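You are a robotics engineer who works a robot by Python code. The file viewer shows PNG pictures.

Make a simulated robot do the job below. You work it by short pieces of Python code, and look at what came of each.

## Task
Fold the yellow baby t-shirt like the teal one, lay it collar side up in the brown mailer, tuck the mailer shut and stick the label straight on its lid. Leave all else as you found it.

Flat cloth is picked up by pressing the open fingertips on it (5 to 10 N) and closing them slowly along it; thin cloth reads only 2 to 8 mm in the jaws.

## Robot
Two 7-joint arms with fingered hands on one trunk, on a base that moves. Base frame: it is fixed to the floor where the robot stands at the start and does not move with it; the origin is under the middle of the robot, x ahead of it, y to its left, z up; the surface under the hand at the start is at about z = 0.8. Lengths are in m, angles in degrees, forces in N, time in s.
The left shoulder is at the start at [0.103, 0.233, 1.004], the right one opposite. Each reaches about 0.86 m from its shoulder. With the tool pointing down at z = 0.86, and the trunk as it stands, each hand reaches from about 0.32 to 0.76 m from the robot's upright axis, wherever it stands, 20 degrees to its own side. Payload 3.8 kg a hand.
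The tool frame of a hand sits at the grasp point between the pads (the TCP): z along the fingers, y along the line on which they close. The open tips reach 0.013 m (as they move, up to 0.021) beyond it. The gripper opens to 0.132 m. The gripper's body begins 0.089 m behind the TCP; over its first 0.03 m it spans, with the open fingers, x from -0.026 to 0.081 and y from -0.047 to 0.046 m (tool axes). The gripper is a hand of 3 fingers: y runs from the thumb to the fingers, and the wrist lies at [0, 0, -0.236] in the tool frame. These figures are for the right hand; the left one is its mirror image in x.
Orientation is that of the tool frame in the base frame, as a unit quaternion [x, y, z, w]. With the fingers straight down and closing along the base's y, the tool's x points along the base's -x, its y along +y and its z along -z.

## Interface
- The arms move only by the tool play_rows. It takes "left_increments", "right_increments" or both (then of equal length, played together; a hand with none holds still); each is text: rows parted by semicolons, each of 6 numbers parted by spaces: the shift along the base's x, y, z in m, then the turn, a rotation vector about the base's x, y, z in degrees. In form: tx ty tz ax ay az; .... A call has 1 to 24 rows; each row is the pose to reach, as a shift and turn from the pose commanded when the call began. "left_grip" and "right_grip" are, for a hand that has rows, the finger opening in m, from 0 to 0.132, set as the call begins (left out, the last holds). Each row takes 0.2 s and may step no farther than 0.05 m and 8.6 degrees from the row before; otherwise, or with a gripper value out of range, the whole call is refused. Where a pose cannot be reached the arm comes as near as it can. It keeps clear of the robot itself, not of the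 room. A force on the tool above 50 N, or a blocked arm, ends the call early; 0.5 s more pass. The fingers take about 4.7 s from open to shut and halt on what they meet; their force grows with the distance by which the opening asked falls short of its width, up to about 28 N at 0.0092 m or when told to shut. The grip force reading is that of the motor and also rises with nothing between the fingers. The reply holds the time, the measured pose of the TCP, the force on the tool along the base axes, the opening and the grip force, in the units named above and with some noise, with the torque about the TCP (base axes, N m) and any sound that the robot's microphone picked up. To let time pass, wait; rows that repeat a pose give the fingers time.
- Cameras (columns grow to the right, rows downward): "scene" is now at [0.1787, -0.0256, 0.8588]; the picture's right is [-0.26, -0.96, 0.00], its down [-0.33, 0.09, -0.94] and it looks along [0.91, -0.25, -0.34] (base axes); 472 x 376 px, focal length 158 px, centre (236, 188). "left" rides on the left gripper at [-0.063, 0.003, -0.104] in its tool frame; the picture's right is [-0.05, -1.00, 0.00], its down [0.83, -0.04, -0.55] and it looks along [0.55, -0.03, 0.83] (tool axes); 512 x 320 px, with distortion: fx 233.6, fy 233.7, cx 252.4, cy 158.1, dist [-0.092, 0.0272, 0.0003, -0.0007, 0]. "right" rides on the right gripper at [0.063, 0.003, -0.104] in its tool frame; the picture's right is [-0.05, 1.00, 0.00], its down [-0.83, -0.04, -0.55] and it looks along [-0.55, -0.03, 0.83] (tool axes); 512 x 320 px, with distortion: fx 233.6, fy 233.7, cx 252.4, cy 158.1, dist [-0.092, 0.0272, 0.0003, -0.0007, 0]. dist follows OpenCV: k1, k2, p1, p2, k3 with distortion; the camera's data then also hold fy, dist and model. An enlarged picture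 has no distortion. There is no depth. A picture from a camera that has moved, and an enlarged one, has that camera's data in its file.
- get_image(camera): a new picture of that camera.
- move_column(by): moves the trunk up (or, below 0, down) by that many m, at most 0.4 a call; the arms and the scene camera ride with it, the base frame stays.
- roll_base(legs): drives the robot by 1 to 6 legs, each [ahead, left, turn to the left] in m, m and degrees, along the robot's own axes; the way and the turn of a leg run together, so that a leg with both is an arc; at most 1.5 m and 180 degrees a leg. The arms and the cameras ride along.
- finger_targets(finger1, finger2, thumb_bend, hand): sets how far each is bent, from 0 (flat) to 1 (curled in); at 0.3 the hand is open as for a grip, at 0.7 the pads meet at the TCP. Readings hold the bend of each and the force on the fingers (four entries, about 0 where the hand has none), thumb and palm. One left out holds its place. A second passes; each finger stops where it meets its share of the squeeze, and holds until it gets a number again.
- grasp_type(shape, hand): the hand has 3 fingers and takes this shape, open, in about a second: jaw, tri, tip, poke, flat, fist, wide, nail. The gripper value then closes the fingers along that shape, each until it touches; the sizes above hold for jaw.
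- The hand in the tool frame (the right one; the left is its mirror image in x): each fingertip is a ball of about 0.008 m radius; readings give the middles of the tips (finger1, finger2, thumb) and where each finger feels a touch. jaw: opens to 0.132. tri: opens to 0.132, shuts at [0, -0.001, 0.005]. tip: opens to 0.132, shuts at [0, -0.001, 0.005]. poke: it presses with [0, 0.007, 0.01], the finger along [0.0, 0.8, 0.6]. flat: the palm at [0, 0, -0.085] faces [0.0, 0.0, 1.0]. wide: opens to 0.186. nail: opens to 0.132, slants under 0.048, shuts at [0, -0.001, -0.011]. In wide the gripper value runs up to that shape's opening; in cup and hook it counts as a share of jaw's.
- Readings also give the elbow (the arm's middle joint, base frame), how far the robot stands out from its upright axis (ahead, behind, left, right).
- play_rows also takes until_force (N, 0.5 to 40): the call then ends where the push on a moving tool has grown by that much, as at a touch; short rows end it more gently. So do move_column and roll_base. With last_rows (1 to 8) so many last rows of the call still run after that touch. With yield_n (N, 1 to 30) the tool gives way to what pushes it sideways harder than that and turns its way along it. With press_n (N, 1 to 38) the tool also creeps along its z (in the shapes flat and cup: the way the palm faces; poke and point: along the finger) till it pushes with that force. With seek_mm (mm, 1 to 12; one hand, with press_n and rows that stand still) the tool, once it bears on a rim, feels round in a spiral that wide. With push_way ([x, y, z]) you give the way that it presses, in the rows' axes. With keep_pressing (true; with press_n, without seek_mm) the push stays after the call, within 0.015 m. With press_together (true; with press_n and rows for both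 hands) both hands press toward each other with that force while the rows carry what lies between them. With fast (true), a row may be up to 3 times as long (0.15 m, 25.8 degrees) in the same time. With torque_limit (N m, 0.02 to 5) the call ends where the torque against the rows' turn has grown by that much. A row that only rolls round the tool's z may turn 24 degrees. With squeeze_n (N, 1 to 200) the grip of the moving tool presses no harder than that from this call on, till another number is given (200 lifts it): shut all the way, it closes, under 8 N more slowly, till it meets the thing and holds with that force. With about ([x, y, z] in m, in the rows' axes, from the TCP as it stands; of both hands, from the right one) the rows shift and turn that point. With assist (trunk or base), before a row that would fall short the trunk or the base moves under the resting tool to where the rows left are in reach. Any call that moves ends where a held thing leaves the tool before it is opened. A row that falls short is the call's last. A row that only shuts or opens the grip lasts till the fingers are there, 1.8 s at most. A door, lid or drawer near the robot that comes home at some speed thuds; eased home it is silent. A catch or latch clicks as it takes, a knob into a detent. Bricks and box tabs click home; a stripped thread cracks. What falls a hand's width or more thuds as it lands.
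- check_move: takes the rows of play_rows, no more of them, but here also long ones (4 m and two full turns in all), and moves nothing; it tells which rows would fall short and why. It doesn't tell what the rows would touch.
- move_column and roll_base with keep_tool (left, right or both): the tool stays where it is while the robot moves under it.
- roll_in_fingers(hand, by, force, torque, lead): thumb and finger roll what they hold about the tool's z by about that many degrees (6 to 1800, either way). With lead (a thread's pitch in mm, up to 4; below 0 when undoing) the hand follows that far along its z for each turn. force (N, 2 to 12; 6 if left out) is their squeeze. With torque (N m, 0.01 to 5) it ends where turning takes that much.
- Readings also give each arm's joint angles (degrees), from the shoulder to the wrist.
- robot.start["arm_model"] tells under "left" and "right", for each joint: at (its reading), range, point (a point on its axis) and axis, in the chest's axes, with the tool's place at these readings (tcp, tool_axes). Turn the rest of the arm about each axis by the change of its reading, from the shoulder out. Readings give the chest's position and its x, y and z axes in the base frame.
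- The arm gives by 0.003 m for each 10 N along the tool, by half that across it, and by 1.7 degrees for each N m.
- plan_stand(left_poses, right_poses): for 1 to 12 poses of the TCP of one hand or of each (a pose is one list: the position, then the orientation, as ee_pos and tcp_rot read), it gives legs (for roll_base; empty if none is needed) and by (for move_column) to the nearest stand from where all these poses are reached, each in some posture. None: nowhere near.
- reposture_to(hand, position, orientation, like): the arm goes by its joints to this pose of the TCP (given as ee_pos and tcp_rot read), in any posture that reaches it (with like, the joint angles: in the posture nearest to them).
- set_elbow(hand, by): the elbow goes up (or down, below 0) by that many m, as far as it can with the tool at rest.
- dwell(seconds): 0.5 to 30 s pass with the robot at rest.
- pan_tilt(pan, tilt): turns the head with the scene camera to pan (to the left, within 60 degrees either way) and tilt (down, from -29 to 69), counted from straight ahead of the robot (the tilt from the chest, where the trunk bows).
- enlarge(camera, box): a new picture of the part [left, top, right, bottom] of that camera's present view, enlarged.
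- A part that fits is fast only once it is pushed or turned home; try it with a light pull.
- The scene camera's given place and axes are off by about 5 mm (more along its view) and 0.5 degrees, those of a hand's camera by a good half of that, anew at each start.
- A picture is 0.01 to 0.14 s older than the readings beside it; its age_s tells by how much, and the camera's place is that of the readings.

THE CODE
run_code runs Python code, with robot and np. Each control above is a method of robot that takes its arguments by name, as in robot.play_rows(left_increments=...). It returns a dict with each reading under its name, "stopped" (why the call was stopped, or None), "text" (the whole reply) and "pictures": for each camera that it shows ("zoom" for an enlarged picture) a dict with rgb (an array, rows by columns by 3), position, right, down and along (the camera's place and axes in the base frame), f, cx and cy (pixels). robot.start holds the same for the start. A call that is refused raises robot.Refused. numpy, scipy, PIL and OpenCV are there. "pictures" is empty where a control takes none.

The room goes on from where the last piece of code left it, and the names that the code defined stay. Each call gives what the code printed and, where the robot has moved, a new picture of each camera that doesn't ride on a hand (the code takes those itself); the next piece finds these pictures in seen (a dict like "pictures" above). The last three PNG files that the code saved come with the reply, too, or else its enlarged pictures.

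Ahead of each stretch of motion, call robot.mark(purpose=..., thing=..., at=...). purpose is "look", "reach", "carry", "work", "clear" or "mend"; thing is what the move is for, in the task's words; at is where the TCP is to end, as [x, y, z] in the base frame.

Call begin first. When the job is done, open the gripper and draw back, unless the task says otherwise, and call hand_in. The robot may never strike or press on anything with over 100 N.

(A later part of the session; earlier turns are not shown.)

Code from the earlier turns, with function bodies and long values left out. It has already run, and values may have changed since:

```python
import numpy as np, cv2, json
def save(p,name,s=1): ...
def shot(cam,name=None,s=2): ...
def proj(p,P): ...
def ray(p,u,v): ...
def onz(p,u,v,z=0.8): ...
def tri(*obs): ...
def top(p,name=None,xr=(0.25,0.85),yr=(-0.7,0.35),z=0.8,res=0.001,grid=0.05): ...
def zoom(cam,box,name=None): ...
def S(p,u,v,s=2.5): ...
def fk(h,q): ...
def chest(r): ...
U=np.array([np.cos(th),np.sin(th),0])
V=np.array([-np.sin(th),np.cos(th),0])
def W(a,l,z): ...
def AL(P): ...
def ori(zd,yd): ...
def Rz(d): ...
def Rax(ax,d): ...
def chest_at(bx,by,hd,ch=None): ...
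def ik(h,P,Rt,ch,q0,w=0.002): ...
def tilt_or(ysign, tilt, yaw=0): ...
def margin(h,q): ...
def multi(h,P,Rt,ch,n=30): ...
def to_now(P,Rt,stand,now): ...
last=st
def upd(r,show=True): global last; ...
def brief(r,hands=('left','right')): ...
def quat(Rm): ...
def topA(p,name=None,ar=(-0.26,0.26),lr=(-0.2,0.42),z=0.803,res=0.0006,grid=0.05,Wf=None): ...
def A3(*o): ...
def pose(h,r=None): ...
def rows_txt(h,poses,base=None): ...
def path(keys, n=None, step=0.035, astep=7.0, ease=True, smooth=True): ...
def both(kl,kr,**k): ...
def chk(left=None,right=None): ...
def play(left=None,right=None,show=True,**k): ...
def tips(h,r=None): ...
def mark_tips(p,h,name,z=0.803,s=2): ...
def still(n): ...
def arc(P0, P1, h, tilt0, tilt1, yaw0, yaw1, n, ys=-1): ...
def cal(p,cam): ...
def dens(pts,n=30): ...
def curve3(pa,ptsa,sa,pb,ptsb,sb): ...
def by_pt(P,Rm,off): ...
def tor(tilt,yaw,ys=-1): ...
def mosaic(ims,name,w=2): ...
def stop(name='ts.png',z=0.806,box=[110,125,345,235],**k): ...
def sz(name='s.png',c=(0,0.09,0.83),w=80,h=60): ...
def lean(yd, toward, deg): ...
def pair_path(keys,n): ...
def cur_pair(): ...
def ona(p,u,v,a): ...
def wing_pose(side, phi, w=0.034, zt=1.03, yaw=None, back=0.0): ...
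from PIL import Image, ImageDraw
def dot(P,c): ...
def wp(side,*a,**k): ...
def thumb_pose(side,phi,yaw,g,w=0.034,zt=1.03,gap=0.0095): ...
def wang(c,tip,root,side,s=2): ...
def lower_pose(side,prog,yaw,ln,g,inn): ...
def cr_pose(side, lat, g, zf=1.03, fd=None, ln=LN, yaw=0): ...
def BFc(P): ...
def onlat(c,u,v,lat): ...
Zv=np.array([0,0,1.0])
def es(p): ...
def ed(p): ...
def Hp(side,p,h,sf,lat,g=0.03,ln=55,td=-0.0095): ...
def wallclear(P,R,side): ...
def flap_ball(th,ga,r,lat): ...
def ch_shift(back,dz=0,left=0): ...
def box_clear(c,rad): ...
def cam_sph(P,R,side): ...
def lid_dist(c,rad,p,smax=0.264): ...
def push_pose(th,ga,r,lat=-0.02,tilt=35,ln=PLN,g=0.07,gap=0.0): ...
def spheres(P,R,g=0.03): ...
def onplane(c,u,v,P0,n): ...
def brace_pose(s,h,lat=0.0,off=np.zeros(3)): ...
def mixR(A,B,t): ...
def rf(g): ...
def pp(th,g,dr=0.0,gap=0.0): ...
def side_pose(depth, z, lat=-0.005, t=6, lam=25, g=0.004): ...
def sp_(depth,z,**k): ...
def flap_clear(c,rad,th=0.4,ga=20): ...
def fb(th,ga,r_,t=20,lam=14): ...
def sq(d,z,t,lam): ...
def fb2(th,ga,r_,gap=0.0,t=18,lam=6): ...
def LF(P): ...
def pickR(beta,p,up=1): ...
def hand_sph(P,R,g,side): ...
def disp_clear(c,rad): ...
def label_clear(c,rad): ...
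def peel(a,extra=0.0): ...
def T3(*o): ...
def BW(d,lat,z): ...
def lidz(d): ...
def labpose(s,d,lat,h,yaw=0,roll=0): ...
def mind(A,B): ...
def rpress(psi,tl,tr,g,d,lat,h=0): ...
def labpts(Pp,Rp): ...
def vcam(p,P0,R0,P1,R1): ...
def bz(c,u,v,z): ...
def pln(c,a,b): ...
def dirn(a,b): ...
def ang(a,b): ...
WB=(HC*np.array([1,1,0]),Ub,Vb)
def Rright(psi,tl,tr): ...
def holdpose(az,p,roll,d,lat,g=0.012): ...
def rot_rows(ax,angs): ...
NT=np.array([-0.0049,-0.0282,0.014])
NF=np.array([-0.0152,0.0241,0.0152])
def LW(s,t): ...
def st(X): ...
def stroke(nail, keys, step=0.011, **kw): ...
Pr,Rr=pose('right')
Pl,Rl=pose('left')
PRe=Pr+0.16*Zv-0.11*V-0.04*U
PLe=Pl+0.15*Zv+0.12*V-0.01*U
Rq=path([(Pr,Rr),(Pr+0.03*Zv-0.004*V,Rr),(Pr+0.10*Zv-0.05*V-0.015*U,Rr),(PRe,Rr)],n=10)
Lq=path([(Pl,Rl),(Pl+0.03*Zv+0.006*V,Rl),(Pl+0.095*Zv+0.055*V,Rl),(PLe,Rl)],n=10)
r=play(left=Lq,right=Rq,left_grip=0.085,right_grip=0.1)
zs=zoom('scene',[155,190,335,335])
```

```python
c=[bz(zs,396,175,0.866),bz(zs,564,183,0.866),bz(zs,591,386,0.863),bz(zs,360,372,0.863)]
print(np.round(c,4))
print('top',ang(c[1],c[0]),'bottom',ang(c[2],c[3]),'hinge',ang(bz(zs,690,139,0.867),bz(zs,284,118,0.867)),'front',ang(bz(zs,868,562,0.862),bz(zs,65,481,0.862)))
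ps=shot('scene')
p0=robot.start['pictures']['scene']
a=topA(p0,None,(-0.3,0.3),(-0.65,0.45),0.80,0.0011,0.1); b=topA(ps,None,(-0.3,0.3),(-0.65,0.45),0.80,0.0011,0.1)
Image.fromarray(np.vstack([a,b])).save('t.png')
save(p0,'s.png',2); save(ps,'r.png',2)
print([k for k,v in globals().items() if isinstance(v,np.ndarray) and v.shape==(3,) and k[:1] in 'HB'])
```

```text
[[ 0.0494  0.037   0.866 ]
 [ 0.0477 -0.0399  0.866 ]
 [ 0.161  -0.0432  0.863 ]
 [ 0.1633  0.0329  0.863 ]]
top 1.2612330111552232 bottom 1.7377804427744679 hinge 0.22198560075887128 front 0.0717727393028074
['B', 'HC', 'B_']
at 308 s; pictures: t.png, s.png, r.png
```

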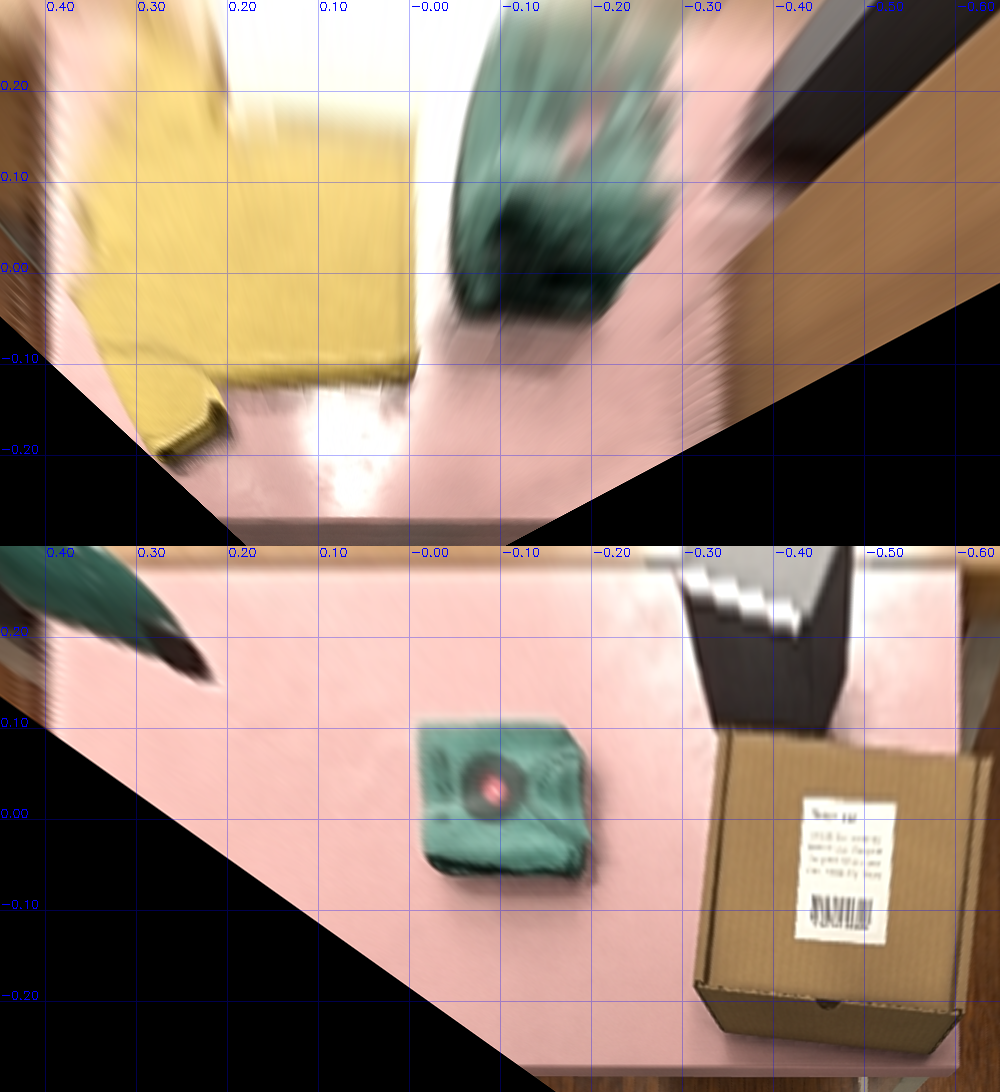

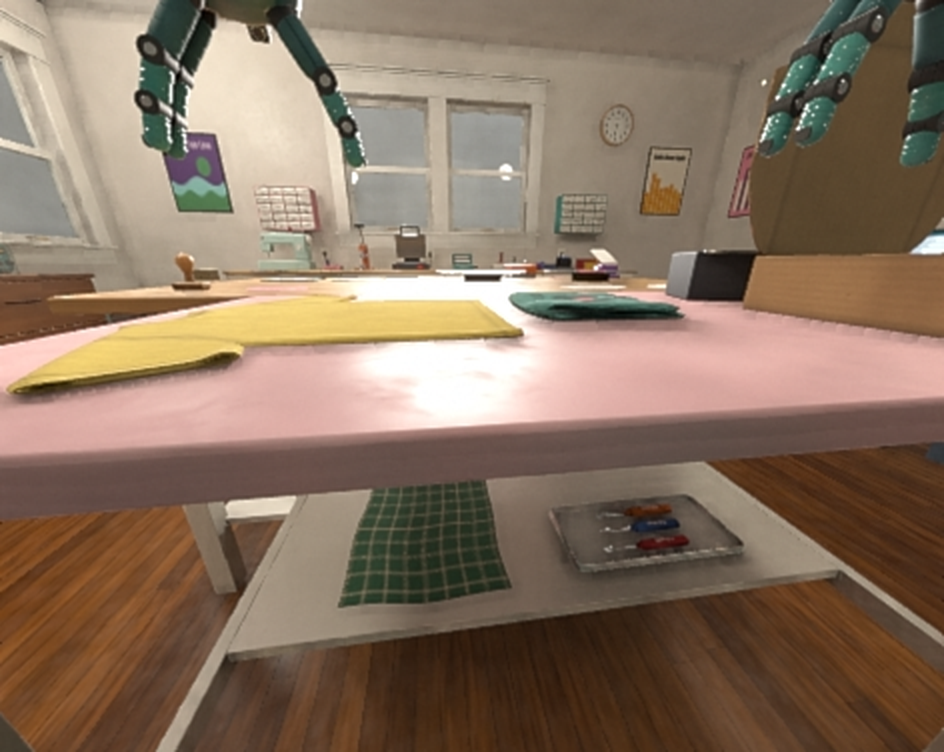

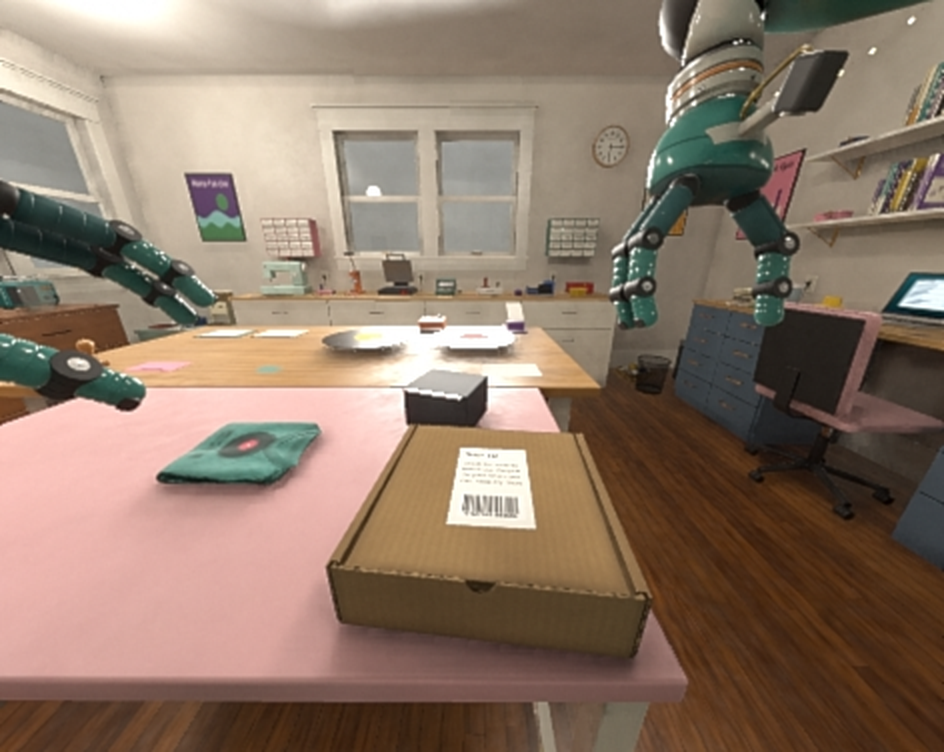

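Request:
hand_in()

```text
Handed in.
```

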